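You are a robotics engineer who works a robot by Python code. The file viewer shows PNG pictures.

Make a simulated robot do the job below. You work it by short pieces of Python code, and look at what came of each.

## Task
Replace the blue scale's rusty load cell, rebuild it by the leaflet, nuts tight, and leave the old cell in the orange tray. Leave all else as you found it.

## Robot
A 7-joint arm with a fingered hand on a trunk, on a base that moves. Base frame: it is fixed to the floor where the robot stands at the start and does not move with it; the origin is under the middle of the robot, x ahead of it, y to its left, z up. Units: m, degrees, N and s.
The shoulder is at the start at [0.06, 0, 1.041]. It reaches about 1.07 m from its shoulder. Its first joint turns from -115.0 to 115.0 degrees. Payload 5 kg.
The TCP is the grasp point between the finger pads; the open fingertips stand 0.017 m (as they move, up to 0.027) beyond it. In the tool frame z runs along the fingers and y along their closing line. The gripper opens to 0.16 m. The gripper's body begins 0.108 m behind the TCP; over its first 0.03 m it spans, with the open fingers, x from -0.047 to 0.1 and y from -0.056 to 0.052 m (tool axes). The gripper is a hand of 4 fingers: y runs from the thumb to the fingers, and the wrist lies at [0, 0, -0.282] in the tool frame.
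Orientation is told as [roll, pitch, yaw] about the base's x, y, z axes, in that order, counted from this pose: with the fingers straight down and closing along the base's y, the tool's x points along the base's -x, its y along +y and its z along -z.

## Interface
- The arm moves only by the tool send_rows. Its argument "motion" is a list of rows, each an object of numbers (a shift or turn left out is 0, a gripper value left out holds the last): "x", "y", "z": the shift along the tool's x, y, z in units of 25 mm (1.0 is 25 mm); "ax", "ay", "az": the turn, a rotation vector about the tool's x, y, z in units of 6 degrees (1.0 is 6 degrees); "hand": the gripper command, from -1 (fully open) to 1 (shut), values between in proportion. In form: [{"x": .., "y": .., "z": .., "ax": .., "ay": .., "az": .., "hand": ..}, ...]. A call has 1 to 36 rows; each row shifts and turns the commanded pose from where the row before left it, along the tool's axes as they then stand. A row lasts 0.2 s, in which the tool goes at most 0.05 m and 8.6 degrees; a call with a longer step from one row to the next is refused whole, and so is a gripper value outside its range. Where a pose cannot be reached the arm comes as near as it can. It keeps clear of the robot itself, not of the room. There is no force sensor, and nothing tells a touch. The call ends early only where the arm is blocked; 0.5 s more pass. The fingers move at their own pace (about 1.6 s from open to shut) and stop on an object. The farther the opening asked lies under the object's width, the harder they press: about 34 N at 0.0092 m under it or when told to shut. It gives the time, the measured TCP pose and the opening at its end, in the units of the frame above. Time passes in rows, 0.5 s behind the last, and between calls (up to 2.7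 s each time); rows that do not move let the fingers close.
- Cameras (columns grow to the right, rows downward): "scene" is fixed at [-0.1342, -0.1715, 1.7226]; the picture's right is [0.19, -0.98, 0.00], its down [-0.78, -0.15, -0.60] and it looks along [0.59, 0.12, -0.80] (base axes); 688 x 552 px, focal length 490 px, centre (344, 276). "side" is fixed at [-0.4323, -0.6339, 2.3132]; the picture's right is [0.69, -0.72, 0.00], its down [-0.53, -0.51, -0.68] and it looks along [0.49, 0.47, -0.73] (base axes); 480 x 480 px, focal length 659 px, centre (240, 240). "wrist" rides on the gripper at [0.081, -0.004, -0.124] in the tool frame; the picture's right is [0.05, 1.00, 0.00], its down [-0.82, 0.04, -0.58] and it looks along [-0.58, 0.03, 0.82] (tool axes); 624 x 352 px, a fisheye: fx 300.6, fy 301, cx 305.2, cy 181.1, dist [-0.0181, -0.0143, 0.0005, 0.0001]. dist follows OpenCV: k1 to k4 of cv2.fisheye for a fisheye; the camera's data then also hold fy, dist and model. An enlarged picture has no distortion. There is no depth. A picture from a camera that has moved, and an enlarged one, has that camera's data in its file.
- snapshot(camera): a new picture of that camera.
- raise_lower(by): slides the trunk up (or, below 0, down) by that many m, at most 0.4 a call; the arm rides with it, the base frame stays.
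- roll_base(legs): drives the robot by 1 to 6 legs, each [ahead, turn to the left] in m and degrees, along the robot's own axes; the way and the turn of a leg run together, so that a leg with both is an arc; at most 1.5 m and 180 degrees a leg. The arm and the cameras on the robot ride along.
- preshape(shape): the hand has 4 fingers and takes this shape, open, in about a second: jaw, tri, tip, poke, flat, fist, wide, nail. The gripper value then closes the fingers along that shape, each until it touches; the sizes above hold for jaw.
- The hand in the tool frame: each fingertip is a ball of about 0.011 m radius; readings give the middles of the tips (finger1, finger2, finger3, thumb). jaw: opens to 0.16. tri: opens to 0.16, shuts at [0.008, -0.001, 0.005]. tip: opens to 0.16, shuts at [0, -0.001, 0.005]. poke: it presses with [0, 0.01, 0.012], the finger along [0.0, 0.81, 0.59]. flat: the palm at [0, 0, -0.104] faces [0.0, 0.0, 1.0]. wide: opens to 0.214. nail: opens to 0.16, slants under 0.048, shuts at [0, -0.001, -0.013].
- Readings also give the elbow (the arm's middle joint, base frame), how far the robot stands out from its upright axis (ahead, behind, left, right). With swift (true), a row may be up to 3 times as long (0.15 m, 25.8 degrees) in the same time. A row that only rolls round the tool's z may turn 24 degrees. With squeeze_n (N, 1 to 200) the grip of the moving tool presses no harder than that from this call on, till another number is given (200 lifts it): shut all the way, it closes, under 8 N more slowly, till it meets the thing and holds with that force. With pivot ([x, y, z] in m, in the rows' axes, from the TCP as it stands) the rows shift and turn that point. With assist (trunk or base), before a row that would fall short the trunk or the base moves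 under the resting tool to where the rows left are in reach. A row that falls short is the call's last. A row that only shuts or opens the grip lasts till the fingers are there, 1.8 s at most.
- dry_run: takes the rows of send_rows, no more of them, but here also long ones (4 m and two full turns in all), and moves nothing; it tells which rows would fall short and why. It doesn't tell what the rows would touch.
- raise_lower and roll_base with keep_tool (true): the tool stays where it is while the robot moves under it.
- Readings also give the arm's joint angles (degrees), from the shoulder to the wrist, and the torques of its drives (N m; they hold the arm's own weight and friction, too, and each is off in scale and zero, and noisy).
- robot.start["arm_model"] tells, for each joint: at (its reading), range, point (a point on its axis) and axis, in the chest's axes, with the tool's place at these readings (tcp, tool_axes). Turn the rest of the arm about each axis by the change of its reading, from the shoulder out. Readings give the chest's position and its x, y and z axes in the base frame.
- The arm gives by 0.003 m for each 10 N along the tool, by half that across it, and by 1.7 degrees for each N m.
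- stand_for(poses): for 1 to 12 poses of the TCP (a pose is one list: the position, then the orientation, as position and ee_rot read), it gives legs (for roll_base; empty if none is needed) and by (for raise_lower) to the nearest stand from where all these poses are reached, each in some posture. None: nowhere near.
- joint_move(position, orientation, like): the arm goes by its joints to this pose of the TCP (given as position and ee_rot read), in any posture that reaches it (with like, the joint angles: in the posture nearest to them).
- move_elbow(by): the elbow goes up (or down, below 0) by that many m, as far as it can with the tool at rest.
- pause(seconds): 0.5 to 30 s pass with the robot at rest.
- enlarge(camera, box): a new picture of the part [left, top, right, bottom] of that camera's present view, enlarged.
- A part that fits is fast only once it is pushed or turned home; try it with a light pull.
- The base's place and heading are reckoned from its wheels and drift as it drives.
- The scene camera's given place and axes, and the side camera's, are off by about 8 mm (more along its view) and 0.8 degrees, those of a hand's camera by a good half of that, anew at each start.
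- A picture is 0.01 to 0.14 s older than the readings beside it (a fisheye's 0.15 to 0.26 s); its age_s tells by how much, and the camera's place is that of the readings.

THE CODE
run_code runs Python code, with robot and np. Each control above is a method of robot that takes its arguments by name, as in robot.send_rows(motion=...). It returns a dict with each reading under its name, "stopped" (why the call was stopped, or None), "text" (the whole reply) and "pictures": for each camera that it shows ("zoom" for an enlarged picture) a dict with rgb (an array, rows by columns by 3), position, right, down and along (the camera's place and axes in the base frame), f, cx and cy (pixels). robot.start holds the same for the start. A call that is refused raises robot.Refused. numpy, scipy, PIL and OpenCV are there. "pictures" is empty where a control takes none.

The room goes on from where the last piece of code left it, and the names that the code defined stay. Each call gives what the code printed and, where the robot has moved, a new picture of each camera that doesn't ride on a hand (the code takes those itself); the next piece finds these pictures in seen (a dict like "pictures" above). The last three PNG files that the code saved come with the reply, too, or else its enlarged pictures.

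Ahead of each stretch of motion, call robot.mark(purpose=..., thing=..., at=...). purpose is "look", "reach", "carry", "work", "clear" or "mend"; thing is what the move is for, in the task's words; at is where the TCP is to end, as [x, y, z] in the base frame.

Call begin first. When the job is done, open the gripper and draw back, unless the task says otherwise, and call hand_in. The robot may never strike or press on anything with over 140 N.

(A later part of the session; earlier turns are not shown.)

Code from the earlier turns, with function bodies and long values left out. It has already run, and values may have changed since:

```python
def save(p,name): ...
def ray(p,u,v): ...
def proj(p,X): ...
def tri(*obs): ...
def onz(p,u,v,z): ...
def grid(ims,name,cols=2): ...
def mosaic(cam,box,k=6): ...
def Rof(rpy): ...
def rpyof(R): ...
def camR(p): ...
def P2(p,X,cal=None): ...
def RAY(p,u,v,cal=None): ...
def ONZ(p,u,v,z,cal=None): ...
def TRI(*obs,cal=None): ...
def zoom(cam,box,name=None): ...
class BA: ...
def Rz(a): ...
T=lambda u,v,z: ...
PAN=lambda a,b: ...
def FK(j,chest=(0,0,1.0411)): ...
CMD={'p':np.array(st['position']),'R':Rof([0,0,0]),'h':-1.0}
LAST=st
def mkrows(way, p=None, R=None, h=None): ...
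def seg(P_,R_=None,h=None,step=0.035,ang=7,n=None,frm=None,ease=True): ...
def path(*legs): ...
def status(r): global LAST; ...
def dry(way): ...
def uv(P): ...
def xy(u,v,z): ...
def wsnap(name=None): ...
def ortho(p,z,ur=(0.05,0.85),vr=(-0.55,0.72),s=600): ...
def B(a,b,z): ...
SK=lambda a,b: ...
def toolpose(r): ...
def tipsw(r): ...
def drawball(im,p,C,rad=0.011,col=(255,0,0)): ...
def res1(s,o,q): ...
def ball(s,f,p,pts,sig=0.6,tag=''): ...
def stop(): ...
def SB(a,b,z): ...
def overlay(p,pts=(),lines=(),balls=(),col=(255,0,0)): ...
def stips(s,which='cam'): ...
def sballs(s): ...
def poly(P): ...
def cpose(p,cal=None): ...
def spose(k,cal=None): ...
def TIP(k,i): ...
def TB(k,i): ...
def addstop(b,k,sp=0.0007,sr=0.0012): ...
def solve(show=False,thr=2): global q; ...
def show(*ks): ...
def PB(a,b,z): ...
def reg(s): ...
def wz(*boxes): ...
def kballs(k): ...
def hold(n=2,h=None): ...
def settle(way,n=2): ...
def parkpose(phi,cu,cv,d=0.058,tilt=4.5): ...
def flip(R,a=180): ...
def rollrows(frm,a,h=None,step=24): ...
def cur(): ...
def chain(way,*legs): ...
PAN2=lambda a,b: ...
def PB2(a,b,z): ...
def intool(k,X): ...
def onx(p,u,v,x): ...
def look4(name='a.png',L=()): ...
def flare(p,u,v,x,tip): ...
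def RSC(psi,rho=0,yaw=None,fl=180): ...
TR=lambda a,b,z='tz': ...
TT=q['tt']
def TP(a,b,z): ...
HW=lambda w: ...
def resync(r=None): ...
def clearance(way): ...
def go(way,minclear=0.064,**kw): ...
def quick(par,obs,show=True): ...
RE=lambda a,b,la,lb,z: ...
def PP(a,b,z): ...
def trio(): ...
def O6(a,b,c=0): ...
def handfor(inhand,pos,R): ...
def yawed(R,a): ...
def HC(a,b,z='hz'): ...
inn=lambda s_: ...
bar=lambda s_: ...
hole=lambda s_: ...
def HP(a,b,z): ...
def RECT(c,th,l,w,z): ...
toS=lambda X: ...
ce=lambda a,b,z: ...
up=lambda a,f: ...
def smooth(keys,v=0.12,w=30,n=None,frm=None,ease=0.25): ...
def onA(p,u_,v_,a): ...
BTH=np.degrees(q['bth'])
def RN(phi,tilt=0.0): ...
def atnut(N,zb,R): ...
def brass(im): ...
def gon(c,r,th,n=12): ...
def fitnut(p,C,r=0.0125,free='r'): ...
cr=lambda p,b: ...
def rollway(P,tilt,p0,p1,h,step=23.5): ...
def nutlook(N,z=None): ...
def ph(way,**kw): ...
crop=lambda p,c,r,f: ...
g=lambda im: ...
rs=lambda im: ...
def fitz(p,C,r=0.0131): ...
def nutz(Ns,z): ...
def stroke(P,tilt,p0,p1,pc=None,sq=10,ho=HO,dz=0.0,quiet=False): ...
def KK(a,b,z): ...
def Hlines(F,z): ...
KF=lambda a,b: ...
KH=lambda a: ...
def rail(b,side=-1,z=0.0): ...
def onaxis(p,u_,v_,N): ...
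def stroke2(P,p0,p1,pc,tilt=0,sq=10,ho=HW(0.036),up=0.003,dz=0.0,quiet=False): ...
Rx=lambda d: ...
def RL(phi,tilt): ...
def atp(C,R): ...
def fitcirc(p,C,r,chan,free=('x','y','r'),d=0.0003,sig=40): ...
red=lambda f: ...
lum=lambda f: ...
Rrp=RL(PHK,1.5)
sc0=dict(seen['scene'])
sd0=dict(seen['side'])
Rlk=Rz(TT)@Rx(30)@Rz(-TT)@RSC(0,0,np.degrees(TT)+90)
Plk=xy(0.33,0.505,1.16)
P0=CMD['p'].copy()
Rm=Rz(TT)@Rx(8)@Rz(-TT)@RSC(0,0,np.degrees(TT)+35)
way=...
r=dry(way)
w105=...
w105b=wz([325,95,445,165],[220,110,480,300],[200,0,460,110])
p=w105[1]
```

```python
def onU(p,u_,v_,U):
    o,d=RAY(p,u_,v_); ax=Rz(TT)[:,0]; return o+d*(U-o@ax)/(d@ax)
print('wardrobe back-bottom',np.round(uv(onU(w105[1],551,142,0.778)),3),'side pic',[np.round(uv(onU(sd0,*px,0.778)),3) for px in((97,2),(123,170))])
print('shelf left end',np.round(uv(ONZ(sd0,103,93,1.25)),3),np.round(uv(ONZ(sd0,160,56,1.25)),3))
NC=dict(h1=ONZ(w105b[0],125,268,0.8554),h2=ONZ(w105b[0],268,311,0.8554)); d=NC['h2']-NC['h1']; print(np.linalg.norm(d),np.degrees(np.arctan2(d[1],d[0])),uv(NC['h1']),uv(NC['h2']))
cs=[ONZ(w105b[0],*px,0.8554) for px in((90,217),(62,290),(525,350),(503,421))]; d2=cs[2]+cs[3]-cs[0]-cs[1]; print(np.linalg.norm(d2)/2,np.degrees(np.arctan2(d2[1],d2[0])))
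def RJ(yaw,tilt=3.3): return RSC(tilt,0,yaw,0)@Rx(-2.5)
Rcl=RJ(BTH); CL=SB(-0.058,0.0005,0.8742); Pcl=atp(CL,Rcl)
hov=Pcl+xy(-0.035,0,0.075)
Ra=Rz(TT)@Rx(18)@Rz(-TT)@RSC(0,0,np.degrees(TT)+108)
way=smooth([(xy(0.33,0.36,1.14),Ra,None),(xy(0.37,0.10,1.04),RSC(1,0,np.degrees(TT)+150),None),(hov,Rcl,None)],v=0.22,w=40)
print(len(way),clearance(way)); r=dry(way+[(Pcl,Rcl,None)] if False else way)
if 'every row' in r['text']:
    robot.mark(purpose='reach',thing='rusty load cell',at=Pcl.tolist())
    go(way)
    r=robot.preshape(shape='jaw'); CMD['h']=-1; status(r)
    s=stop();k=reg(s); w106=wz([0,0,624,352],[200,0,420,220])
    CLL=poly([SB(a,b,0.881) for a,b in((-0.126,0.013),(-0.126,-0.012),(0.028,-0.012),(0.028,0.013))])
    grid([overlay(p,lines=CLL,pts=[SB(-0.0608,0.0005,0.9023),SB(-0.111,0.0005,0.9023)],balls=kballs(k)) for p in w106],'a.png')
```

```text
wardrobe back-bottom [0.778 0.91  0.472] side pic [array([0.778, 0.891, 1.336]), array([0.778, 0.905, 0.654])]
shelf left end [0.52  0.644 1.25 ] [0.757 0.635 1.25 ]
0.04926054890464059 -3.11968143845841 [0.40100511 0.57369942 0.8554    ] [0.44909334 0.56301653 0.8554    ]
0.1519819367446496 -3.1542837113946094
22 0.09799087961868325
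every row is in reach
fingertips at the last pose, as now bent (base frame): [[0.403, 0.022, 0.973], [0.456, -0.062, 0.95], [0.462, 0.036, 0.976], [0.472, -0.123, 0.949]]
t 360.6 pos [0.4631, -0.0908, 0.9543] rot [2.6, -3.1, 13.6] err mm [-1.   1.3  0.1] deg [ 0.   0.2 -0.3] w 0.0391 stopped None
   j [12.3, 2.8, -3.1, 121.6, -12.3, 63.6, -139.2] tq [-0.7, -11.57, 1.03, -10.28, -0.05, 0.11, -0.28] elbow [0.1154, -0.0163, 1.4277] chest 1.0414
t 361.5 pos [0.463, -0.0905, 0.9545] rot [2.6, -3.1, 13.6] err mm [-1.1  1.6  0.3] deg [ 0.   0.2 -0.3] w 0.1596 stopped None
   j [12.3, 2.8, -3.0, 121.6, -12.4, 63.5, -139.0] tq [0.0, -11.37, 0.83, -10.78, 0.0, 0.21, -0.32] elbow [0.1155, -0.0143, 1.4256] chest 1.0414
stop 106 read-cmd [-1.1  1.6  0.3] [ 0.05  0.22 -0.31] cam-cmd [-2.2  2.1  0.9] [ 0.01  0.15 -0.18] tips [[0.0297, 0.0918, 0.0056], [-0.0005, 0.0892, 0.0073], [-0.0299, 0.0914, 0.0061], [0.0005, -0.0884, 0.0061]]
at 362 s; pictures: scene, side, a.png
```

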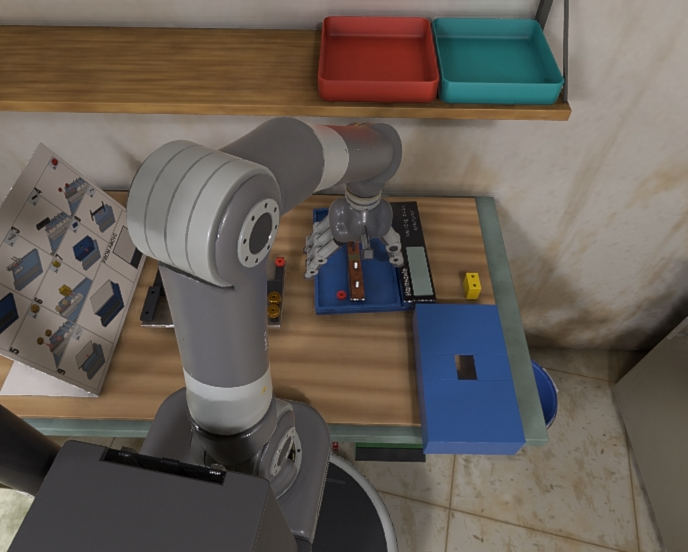

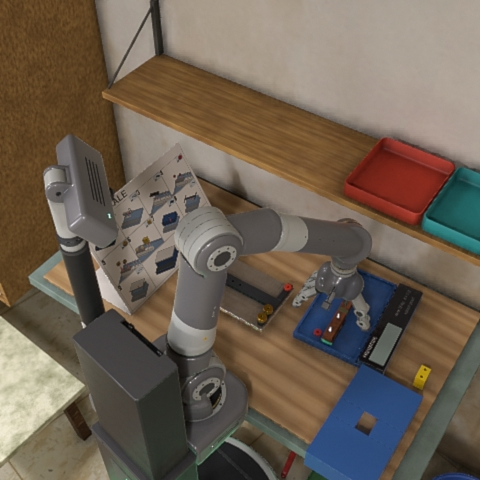

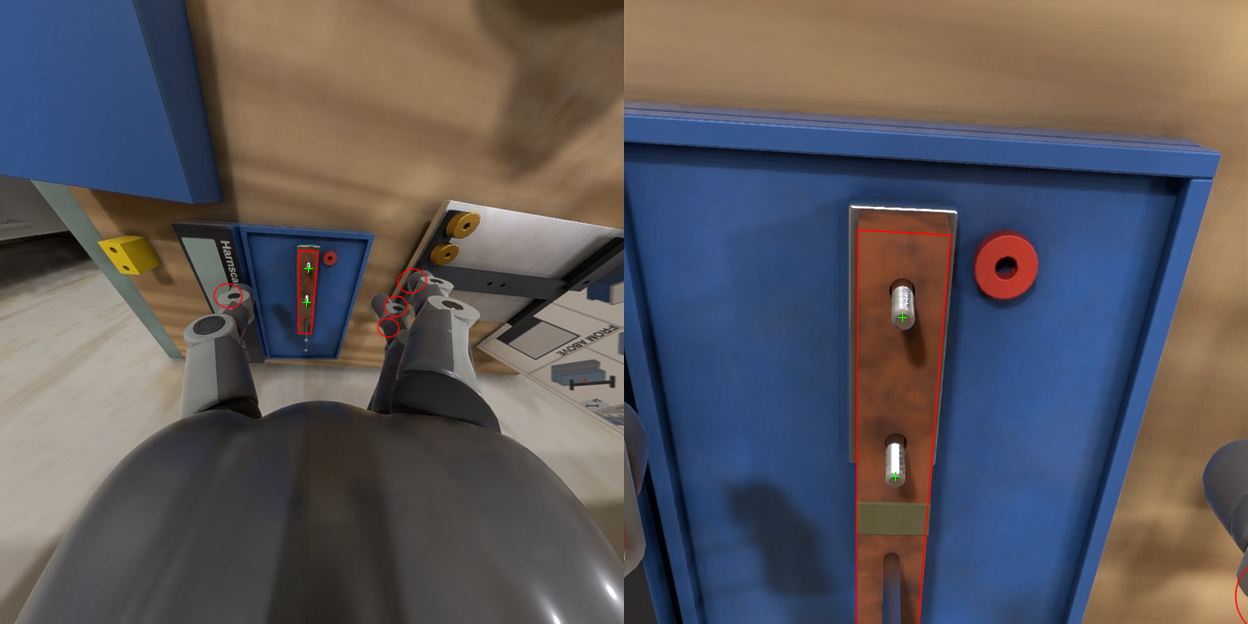

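```python
Pcl=atp(SB(-0.058,0.0002,0.8740),Rcl)
way=smooth([(Pcl+xy(-0.008,0,0.04),Rcl,HW(0.075)),(Pcl+[0,0,0.015],Rcl,HW(0.046)),(Pcl,Rcl,HW(0.04))],v=0.07)
print(len(way),clearance(way))
go(way+[(Pcl,Rcl,HW(0.04))]+[(Pcl,Rcl,1.0)]*4,squeeze_n=22)
s=stop();k=reg(s); w107=wz([0,0,624,352],[210,0,410,260]); z107=zoom('scene',[320,230,400,315])
grid([overlay(p,balls=kballs(k)) for p in w107]+[z107['rgb']],'a.png',2)
```

```text
9 0.07648322817945359
t 366.7 pos [0.4967, -0.0863, 0.8782] rot [2.6, -3.1, 13.6] err mm [-2.   0.4 -0.8] deg [ 0.   0.2 -0.3] w 0.0199 stopped None
   j [11.7, 13.6, -2.0, 120.9, -7.4, 51.3, -135.2] tq [-0.19, -14.89, 0.67, -9.77, -0.07, 0.06, -0.34] elbow [0.1852, -0.0263, 1.4076] chest 1.0414
stop 107 read-cmd [-2.   0.4 -0.8] [ 0.05  0.22 -0.31] cam-cmd [-1.9  1.8  0.3] [ 0.13  0.07 -0.15] tips [[0.0304, 0.0181, 0.0066], [0.0002, 0.0179, 0.0055], [-0.0298, 0.0177, 0.0058], [0.0002, -0.0242, 0.0042]]
at 367 s; pictures: scene, side, a.png
```

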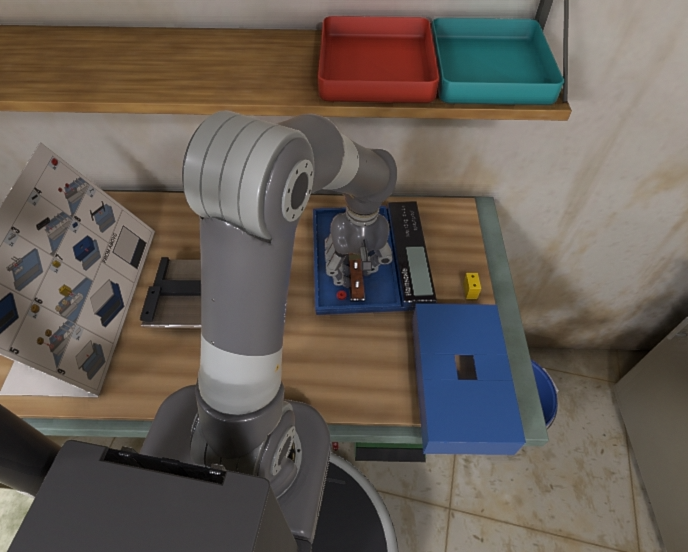

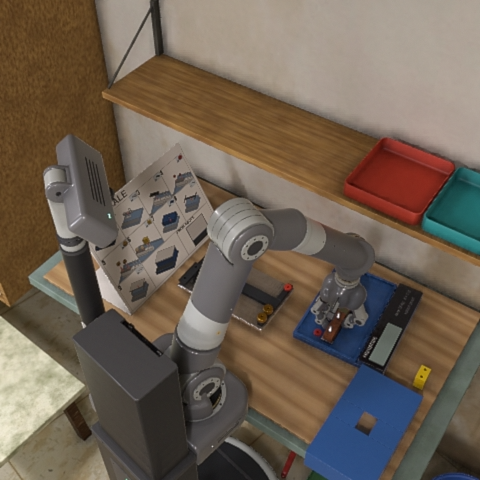

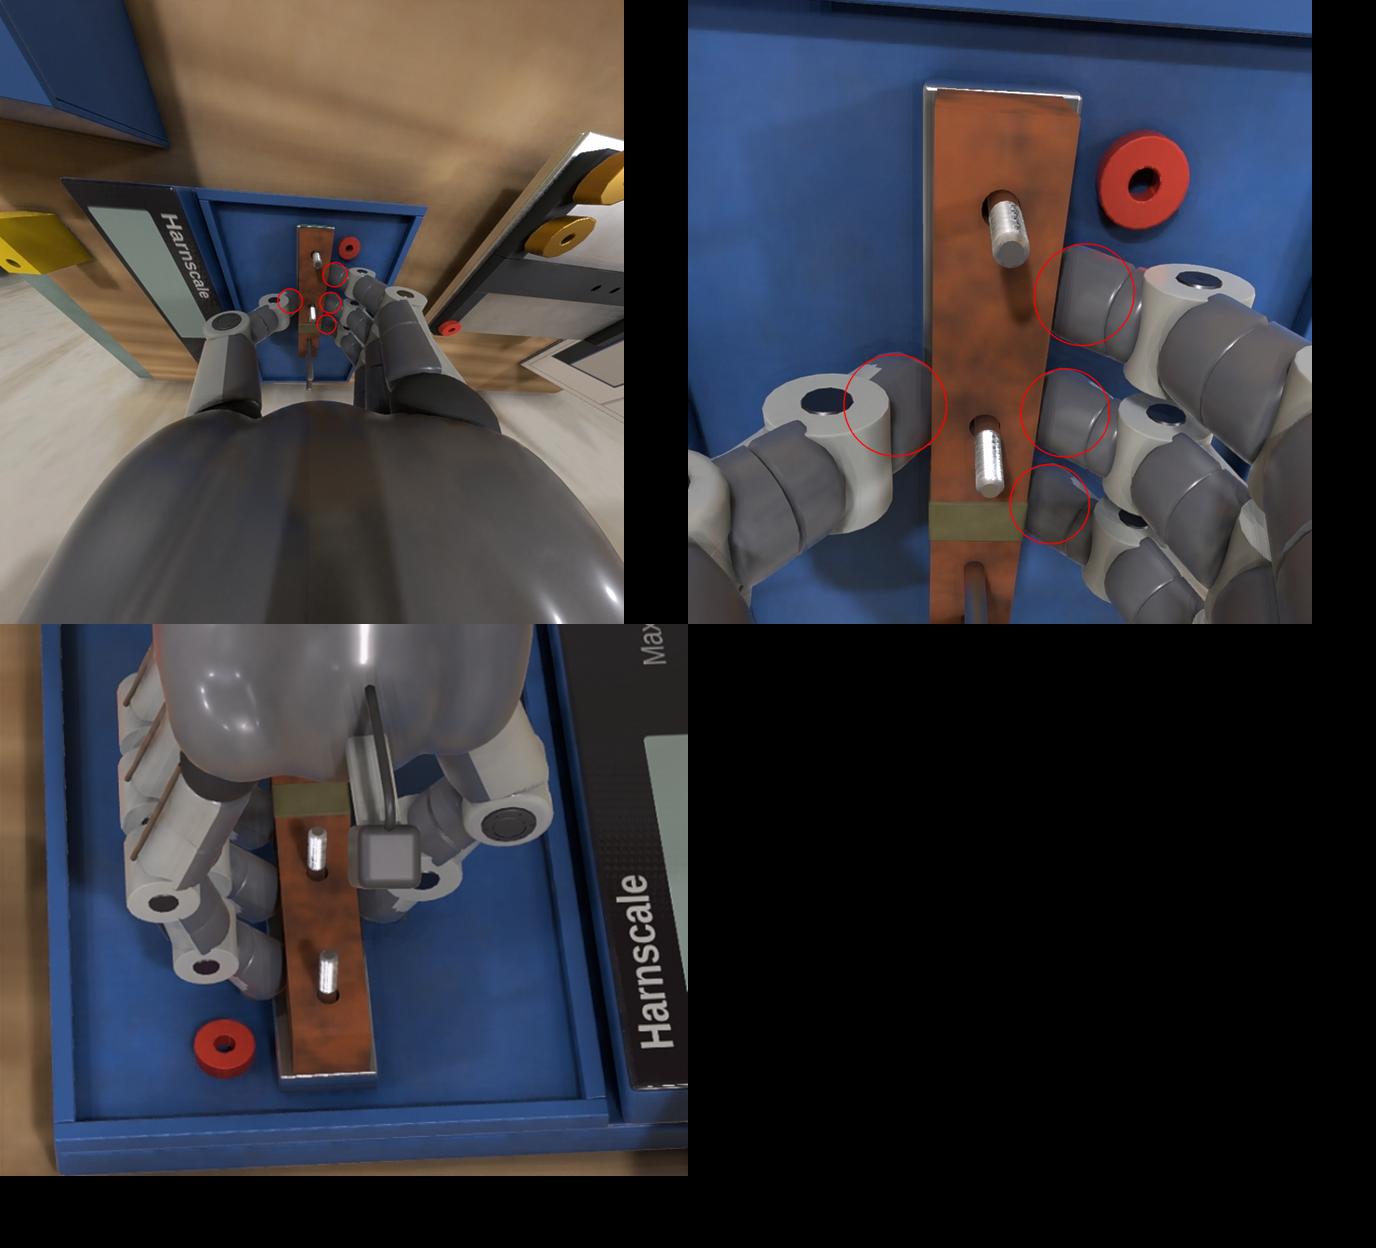

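```python
OLD_GRASP=dict(P=Pcl.copy(),R=Rcl.copy())
Pc2=Pcl+Rcl[:,1]*0.0008
Ro=RJ(9.4); Po=xy(0.237,0.243,Pcl[2]-(0.859-0.8334))
robot.mark(purpose='carry',thing='rusty load cell',at=Po.tolist())
way=smooth([(Pc2+[0,0,0.003],Rcl,1.0),(Pc2+[0,0,0.049],Rcl,1.0)],v=0.05)
print(clearance(way))
go(settle(way,1))
s=stop();k=reg(s); w108=wz([0,0,624,352],[210,0,410,260]); z108=[zoom('scene',[320,220,400,315]),zoom('side',[300,275,380,355])]
grid([p['rgb'] for p in w108+z108],'a.png',2)
way=smooth([(xy(0.44,-0.12,0.945),RJ(13),1.0),(xy(0.31,0.08,0.945),RJ(11),1.0),(Po+xy(0.0,-0.008,0.07),Ro,1.0),(Po+[0,0,0.008],Ro,1.0)],v=0.17)
print(len(way),clearance(way)); r=dry(way+[(Po,Ro,1.0)])
```

```text
0.06603005369931812
t 368.4 pos [0.4976, -0.0848, 0.9277] rot [2.6, -3.1, 13.6] err mm [-0.9  1.1 -0.4] deg [ 0.   0.2 -0.3] w 0.0197 stopped None
   j [11.6, 9.1, -2.0, 118.2, -10.9, 59.9, -136.5] tq [-0.18, -14.04, 0.8, -11.58, -0.01, 0.15, -0.35] elbow [0.1587, -0.0204, 1.4151] chest 1.0414
stop 108 read-cmd [-0.9  1.1 -0.4] [ 0.05  0.22 -0.31] cam-cmd [-1.5  0.9  0.6] [ 0.07  0.24 -0.15] tips [[0.0304, 0.0181, 0.0066], [0.0002, 0.0179, 0.0055], [-0.0298, 0.0182, 0.0069], [0.0002, -0.0242, 0.0042]]
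22 0.06677549026519443
every row is in reach
fingertips at the last pose, as now bent (base frame): [[0.161, 0.293, 0.846], [0.191, 0.298, 0.848], [0.22, 0.303, 0.849], [0.197, 0.256, 0.849]]
at 368 s; pictures: scene, side, a.png
```

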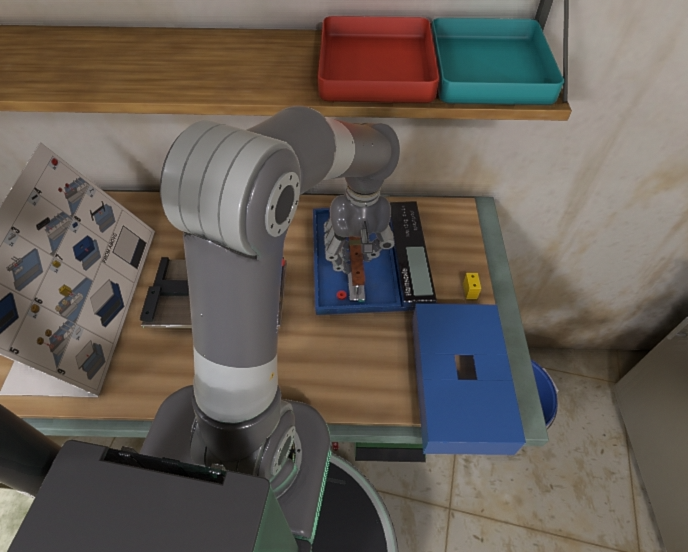

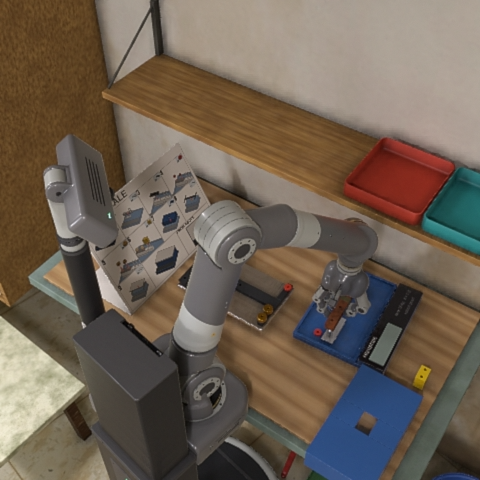

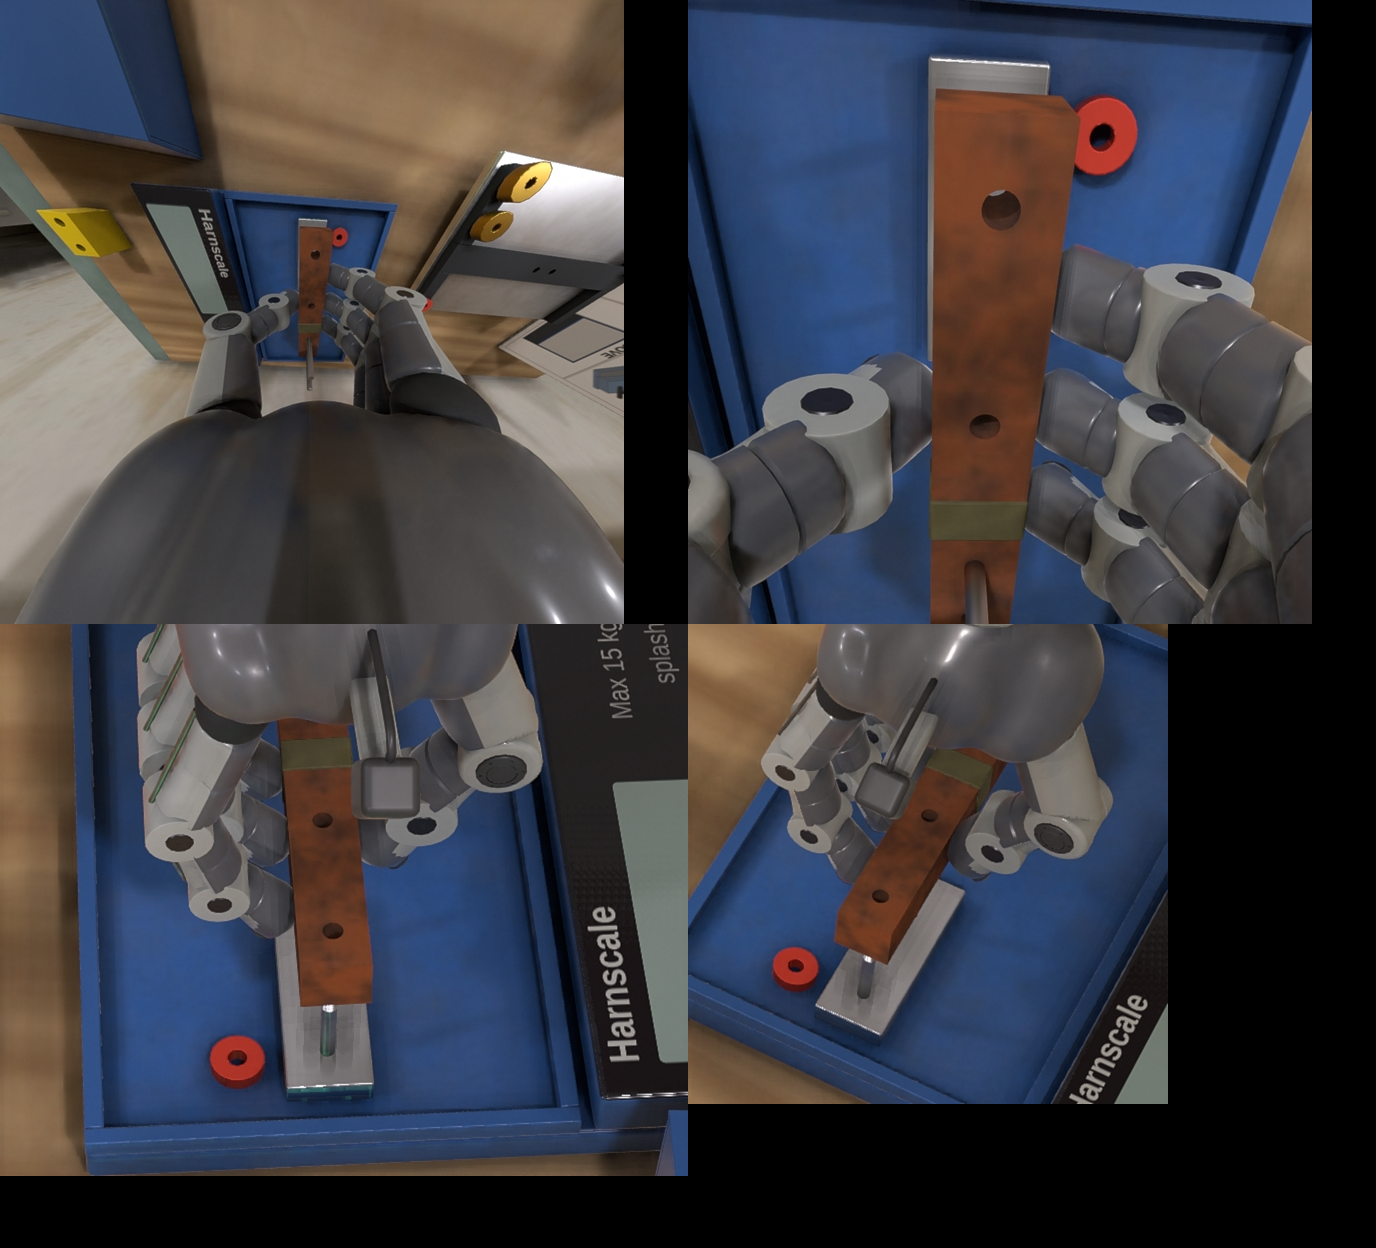

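```python
way=smooth([(xy(0.44,-0.12,0.945),RJ(13),1.0),(xy(0.345,0.10,0.948),RJ(11),1.0),(Po+xy(0.008,-0.006,0.075),Ro,1.0),(Po+[0,0,0.035],Ro,1.0),(Po+[0,0,0.008],Ro,1.0)],v=0.17)
way+=[(Po+[0,0,z],Ro,1.0) for z in (0.004,0.001,0,0)]
print(len(way),clearance(way)); r=dry(way)
if 'every row' in r['text']:
    go(way)
    s=stop();k=reg(s); w109=wz([0,0,624,352],[210,0,410,260])
    grid([p['rgb'] for p in w109],'a.png',2)
```

```text
26 0.0668284814242236
every row is in reach
fingertips at the last pose, as now bent (base frame): [[0.161, 0.293, 0.846], [0.19, 0.297, 0.848], [0.22, 0.302, 0.849], [0.197, 0.256, 0.849]]
t 374.9 pos [0.1935, 0.28, 0.854] rot [2.6, -3.2, 9.2] err mm [-0.6  1.5  0.6] deg [ 0.1  0.1 -0.2] w 0.0197 stopped None
   j [-34.5, -2.2, 30.8, 145.7, -9.7, 37.4, -43.4] tq [-0.21, -6.35, 0.61, -8.83, -0.21, -0.15, -0.33] elbow [0.0632, 0.0282, 1.427] chest 1.0418
stop 109 read-cmd [-0.6  1.5  0.6] [ 0.08  0.11 -0.19] cam-cmd [-2.2  1.6  0.2] [ 0.14  0.15 -0.04] tips [[0.0299, 0.018, 0.006], [0.0002, 0.0179, 0.0055], [-0.0298, 0.0182, 0.0069], [-0.0002, -0.0255, 0.004]]
at 375 s; pictures: scene, side, a.png
```

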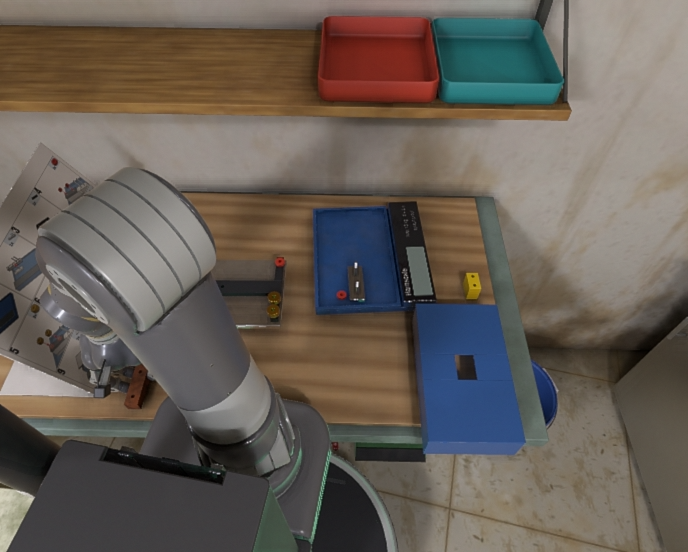

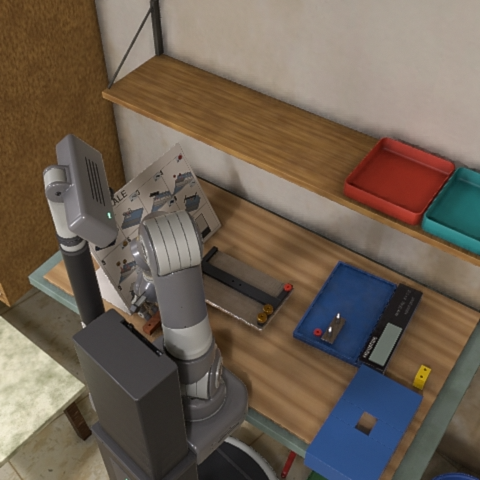

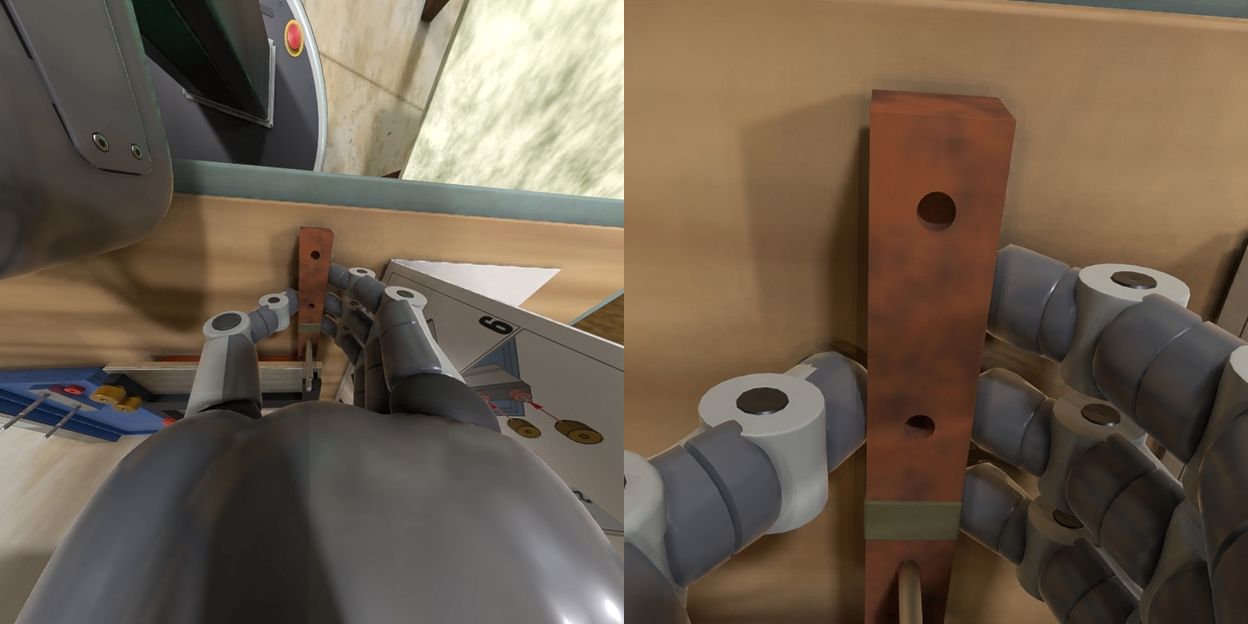

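```python
p=w105b[1]
for px in ((60,311),(240,313),(440,320)): print([np.round(uv(ONZ(p,*px,z)),3) for z in (1.075,1.09)])
print('gusset feet',np.round(uv(ONZ(p,116,205,0.836)),3),np.round(uv(ONZ(p,462,247,0.84)),3),np.round(uv(ONZ(p,543,215,0.836)),3))
HS=[((0,0,-0.282),0.055),((0,0,-0.22),0.045),((0,0,-0.15),0.058),((0.03,0,-0.135),0.045),((-0.03,0,-0.135),0.045),((0.09,-0.004,-0.135),0.022),((-0.06,0,-0.15),0.022)]
def hspheres(w,shape='jaw'):
    o=0.5*w; S=list(HS)
    S+=[((0,-0.012-o,0.004),0.013),((0,-0.038-o*0.8,-0.014),0.016),((0,-0.066-o*0.5,-0.05),0.02),((0,-0.045-o*0.25,-0.085),0.02)]
    for x in(-0.03,0,0.03): S+=[((x,0.011+o,0.006),0.012),((x,0.036+o*0.8,-0.012),0.014),((x,0.058+o*0.5,-0.045),0.015),((x,0.045+o*0.25,-0.085),0.014)]
    return S
def segd(p,a,b): t=np.clip((p-a)@(b-a)/((b-a)@(b-a)),0,1); return np.linalg.norm(p-a-t*(b-a))
def dleaf(X):
    u_,v_,z_=uv(X); du=max(0.185-u_,u_-0.635,0); d=np.hypot(du,segd(np.array([v_,z_]),np.array([0.32,0.835]),np.array([0.492,1.085])))
    for ug in (0.285,0.575):
        inside=v_>0.32+(z_-0.835)*0.688 and v_<0.513-(z_-0.835)*0.085
        dd=0 if inside else min(segd(np.array([v_,z_]),np.array([0.513,0.835]),np.array([0.492,1.085])),segd(np.array([v_,z_]),np.array([0.32,0.835]),np.array([0.492,1.085])))
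        d=min(d,np.hypot(max(abs(u_-ug)-0.02,0),dd))
    return d
def dshelf(X):
    u_,v_,z_=uv(X); return np.linalg.norm([max(0.5256-u_,0),max(v_-0.66,0),max(1.229-z_,z_-1.25,0) if v_<0.6 else max(1.229-z_,0)])
def roomcheck(way,extra=()):
    out=[]
    for P_,R_,h_ in way:
        S=hspheres((1-h_)*0.08 if h_<0.9 else 0.022)+list(extra)
        out.append((min(dleaf(P_+R_@np.array(c))-r for c,r in S),min(dshelf(P_+R_@np.array(c))-r for c,r in S)))
    return np.round(np.array(out).T*1000).astype(int)
NY=-3.14; Rn=RSC(3.3,0,NY,0); na=Rz(np.radians(NY))[:,0]
NCc=NC['h2']+na*0.0028; NCc[2]=0.8334+0.0152
Pnc=NCc-Rn@np.array([0,-0.002,0.0055])
P0=CMD['p'].copy(); HN=HW(0.042)
mid=np.r_[xy(0.44,0.600,0)[:2],0.94]
way=smooth([(P0+[0,0,0.06],Ro,HN),(xy(0.255,0.28,1.04),RJ(8),HN),(xy(0.30,0.42,1.135),RSC(3.3,0,3,0),HN),(xy(0.36,0.565,1.13),Rn,HN),(xy(0.41,0.612,1.05),Rn,HN),(mid,Rn,HN)],v=0.2,w=40,frm=(P0,Ro,HN))
fin=smooth([(Pnc+xy(0,0.006,0.05),Rn,HN),(Pnc,Rn,HN)],v=0.08,frm=way[-1])
print(len(way),len(fin),clearance(way+fin)); print(roomcheck(way+fin))
r=dry([(P0,Ro,HN)]+way+[fin[len(fin)//2],fin[-1]])
```

```text
[array([0.283, 0.464, 1.075]), array([0.286, 0.467, 1.09 ])]
[array([0.353, 0.468, 1.075]), array([0.351, 0.471, 1.09 ])]
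[array([0.431, 0.47 , 1.075]), array([0.425, 0.473, 1.09 ])]
gusset feet [0.279 0.499 0.836] [0.55  0.484 0.84 ] [0.613 0.513 0.836]
25 9 0.09614138695082804
[[ 26  31  40  53  68  83  94  99  96  85  68  52  32  36  31  40  45  44
   28  27  39  49  56  53  52  49  41  32  28  30  34  31  31  31]
 [263 260 257 253 250 234 214 200 190 180 171 161 149 135 119 103  84  60
   48  57  58  52  49  47  47  46  43  41  43  48  55  65  72  74]]
every row is in reach
fingertips at the last pose, as now bent (base frame): [[0.324, 0.651, 0.846], [0.354, 0.649, 0.847], [0.384, 0.648, 0.848], [0.352, 0.606, 0.85]]
at 375 s; pictures: scene, side
```

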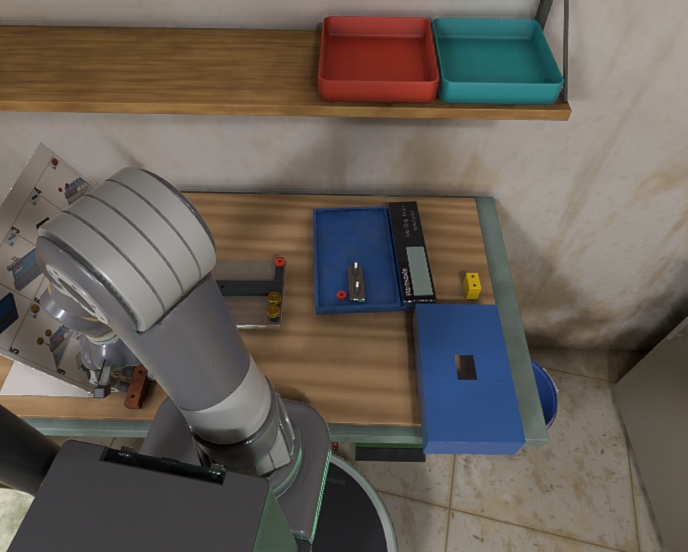

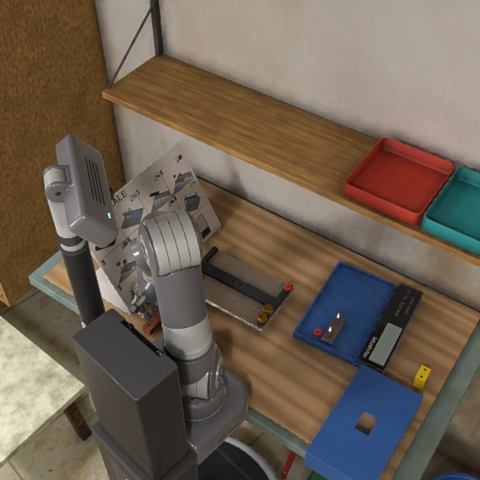

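```python
OLD_PARK=dict(P=P0.copy(),R=Ro.copy())
robot.mark(purpose='clear',thing='rusty load cell',at=(P0+[0,0,0.06]).tolist())
go([(P0,Ro,HN)],quiet=True); print(LAST['fingertips'])
s=stop();k=reg(s); w110=wz([210,0,410,260])
robot.mark(purpose='reach',thing='new load cell',at=Pnc.tolist())
go(settle(way,1))
s=stop();k=reg(s); w111=wz([0,0,624,352],[120,0,400,280])
def armcheck():
    e=np.array(LAST['elbow']); w_=CMD['p']-CMD['R'][:,2]*0.282
    print('forearm axis to leaflet',round(min(dleaf(w_+(e-w_)*t) for t in np.linspace(0,1,30)),3),'to shelf',round(min(dshelf(w_+(e-w_)*t) for t in np.linspace(0,1,30)),3),'elbow uv',np.round(uv(e),3))
armcheck()
grid([w110[0]['rgb'],overlay(w111[0],pts=[NC['h1'],NC['h2']]),overlay(w111[1],pts=[NC['h1'],NC['h2']])],'a.png',3)
```

```text
[[0.0304, 0.0311, 0.0077], [-0.0005, 0.0315, 0.0059], [-0.03, 0.0309, 0.0076], [-0.0006, -0.0346, 0.0039]]
stop 110 read-cmd [-1.1  0.4 -0.5] [ 0.1   0.02 -0.19] cam-cmd [-1.7  2.3 -1.1] [ 0.15  0.12 -0.07] tips [[0.0304, 0.0311, 0.0077], [-0.0005, 0.0315, 0.0059], [-0.03, 0.0309, 0.0076], [-0.0006, -0.0346, 0.0039]]
t 381.5 pos [0.3354, 0.6653, 0.9392] rot [-0.1, -3.1, -3.1] err mm [-0.6  1.5 -0.8] deg [-0.1  0.2  0. ] w 0.0413 stopped None
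   j [-55.4, 52.9, 30.7, 51.4, -56.9, 96.7, -36.5] tq [-0.51, -28.74, 5.0, -11.26, -0.29, 0.1, -0.33] elbow [0.2294, 0.2838, 1.2476] chest 1.0418
stop 111 read-cmd [-0.6  1.5 -0.8] [-0.09  0.21  0.03] cam-cmd [-0.9  1.7 -0.8] [-0.19  0.27  0.2 ] tips [[0.0304, 0.0311, 0.0077], [0.0, 0.0319, 0.0062], [-0.03, 0.0309, 0.0076], [-0.0006, -0.0346, 0.0039]]
forearm axis to leaflet 0.144 to shelf 0.102 elbow uv [0.273 0.242 1.248]
at 382 s; pictures: scene, side, a.png
```

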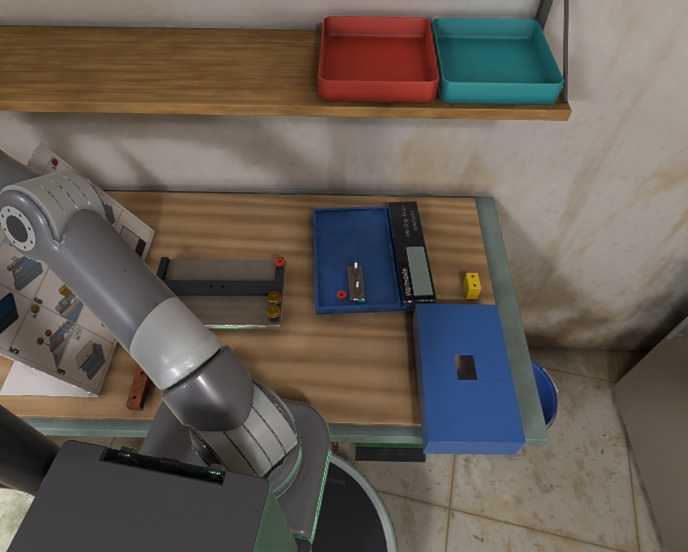

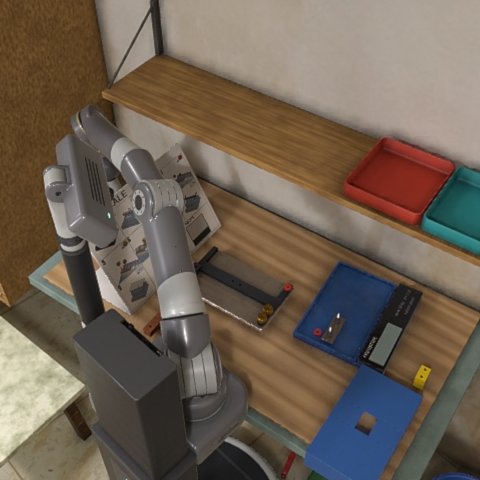

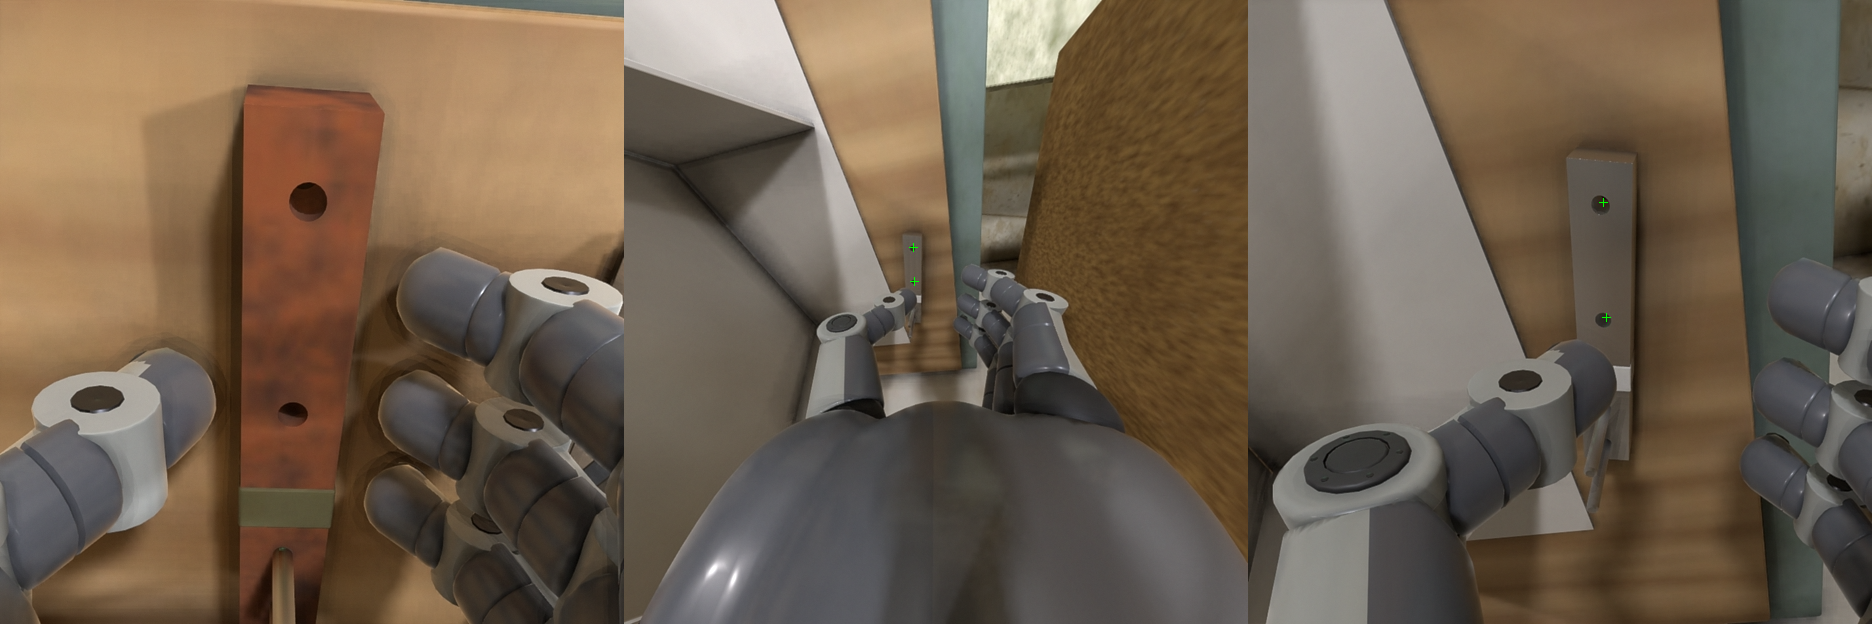

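```python
p=w111[1]
X1,r1=TRI((p,353,204),(w105b[0],125,268)); X2,r2=TRI((p,356,320),(w105b[0],268,311)); print(X1,X2,r1,r2,np.linalg.norm(X1-X2))
h1=ONZ(p,353,204,0.8554);h2=ONZ(p,356,320,0.8554); d=h2-h1; print(np.linalg.norm(d),np.degrees(np.arctan2(d[1],d[0])))
dp=spose('s111')[0]-CMD['p']
NCc=h2+na*0.0028-np.r_[dp[:2],0]; NCc[2]=0.8334+0.0155
Pnc=NCc-Rn@np.array([0,-0.002,0.0055])
fin=smooth([(Pnc+xy(0,0.006,0.05),Rn,HN),(Pnc+[0,0,0.012],Rn,HN),(Pnc,Rn,HN)],v=0.08)
print(roomcheck(fin))
go(settle(fin,1)); armcheck()
s=stop();k=reg(s); w112=wz([0,0,624,352],[210,0,410,260])
grid([w112[0]['rgb'],w112[1]['rgb'],w110[0]['rgb']],'a.png',3)
```

```text
[0.30153894 0.63107969 0.85845679] [0.35004843 0.62823588 0.85941871] [array([-0.1, -0.3]), array([ 0.4, -0.1])] [array([-0., -0.]), array([ 0., -0.])] 0.04860230402481981
0.04972323532150338 -3.5684508535280695
[[49 40 30 25 26 30 27 27 28]
 [46 42 40 41 46 54 64 71 73]]
t 383.6 pos [0.3551, 0.6287, 0.8548] rot [-0.1, -3.1, -3.1] err mm [-0.3  0.9  0.4] deg [-0.1  0.2  0. ] w 0.0413 stopped None
   j [-49.0, 52.6, 31.8, 66.3, -53.0, 80.4, -28.2] tq [0.11, -28.46, 6.15, -10.18, -0.21, -0.03, -0.22] elbow [0.2587, 0.2621, 1.2483] chest 1.0418
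forearm axis to leaflet 0.071 to shelf 0.128 elbow uv [0.298 0.216 1.248]
stop 112 read-cmd [-0.3  0.9  0.4] [-0.09  0.21  0.03] cam-cmd [-1.1  1.7 -1.4] [-0.23  0.19  0.03] tips [[0.0304, 0.0311, 0.0077], [0.0, 0.0319, 0.0062], [-0.03, 0.0309, 0.0076], [-0.0006, -0.0346, 0.0039]]
at 384 s; pictures: scene, side, a.png
```

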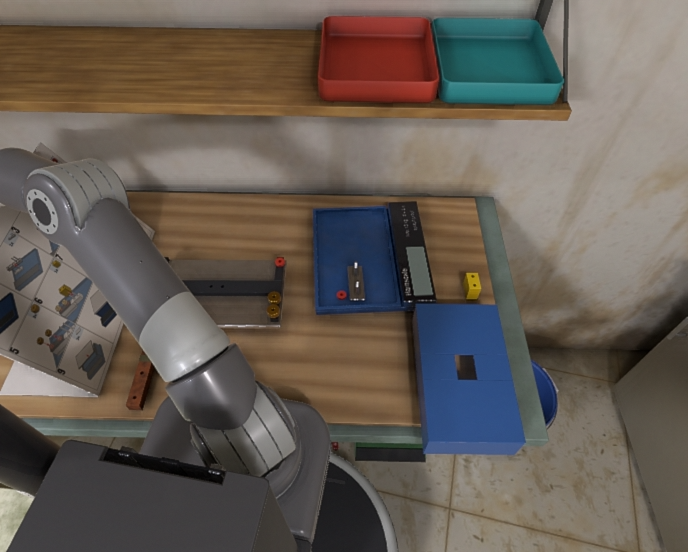

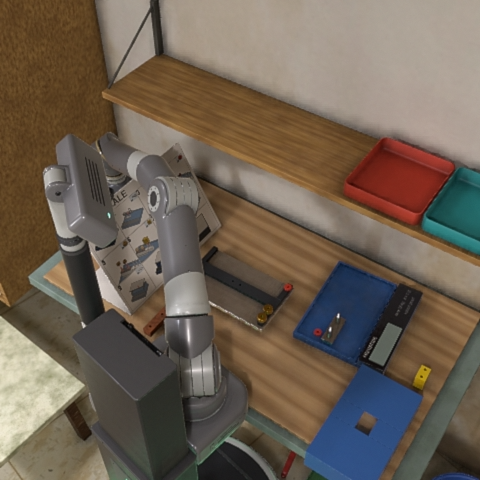

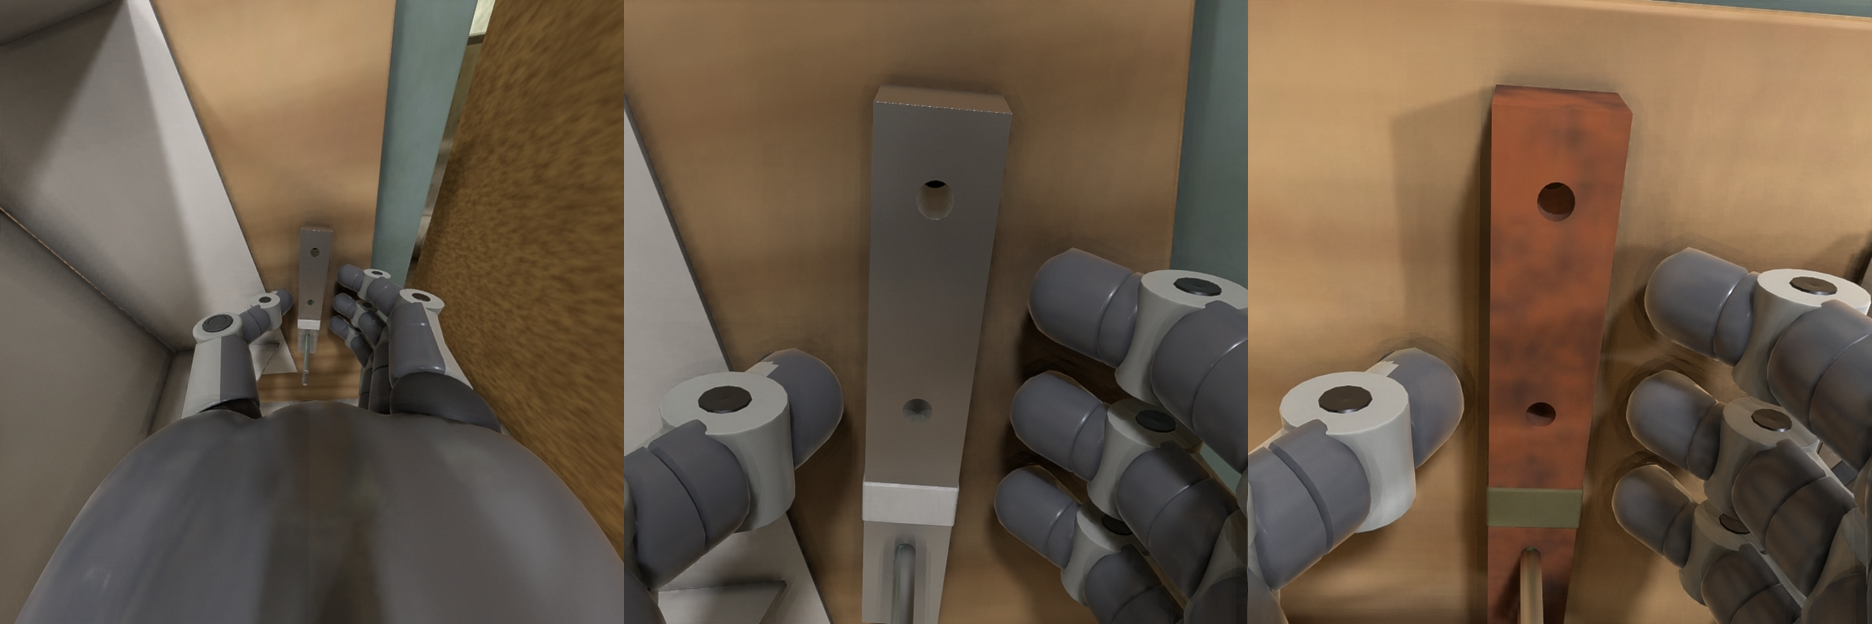

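```python
go([(Pnc,Rn,1.0)]*5,squeeze_n=24)
s=stop();k=reg(s); w113=wz([210,0,410,260])
robot.mark(purpose='carry',thing='new load cell',at=Pcl.tolist())
EX=[((x,-0.003,0.01),0.017) for x in(0.06,0.03,-0.03,-0.06,-0.08)]+[((x,-0.003,-0.045),0.008) for x in(-0.048,-0.072)]
way=smooth([(Pnc+[0,0,0.012],Rn,1.0),(Pnc+xy(-0.003,0.014,0.045),Rn,1.0)],v=0.07)
print(roomcheck(way,EX))
go(settle(way,1))
s=stop();k=reg(s); w114=wz([210,0,410,260])
grid([w113[0]['rgb'],w114[0]['rgb'],w108[1]['rgb']],'a.png',3)
```

```text
t 385.6 pos [0.355, 0.6287, 0.8548] rot [-0.2, -3.0, -3.1] err mm [-0.4  0.9  0.4] deg [-0.2  0.3  0. ] w 0.0202 stopped None
   j [-49.0, 52.5, 31.8, 66.4, -53.0, 80.3, -28.1] tq [0.1, -28.18, 6.63, -11.2, -0.21, 0.09, -0.38] elbow [0.2616, 0.2609, 1.254] chest 1.0418
stop 113 read-cmd [-0.4  0.9  0.4] [-0.18  0.31  0.03] cam-cmd [-1.1  1.8 -1.4] [-0.17  0.24  0.03] tips [[0.0302, 0.0178, 0.006], [-0.0004, 0.0179, 0.0063], [-0.0301, 0.0175, 0.0066], [0.0002, -0.0247, 0.0042]]
[[21 22 26 33 34]
 [69 61 55 50 48]]
t 387.0 pos [0.3488, 0.6419, 0.8981] rot [-0.2, -3.1, -3.2] err mm [-1.4  0.8 -1.3] deg [-0.2  0.2 -0.1] w 0.0198 stopped None
   j [-51.5, 51.6, 31.1, 60.4, -53.8, 87.8, -32.4] tq [-0.59, -29.64, 6.04, -11.82, -0.29, -0.02, -0.27] elbow [0.2476, 0.2659, 1.254] chest 1.0418
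stop 114 read-cmd [-1.4  0.8 -1.3] [-0.19  0.21 -0.07] cam-cmd [-1.   2.3  0.5] [-0.24  0.19  0.11] tips [[0.0304, 0.0179, 0.0077], [-0.0004, 0.0179, 0.0063], [-0.0301, 0.0175, 0.0066], [0.0002, -0.0247, 0.0042]]
at 387 s; pictures: scene, side, a.png
```

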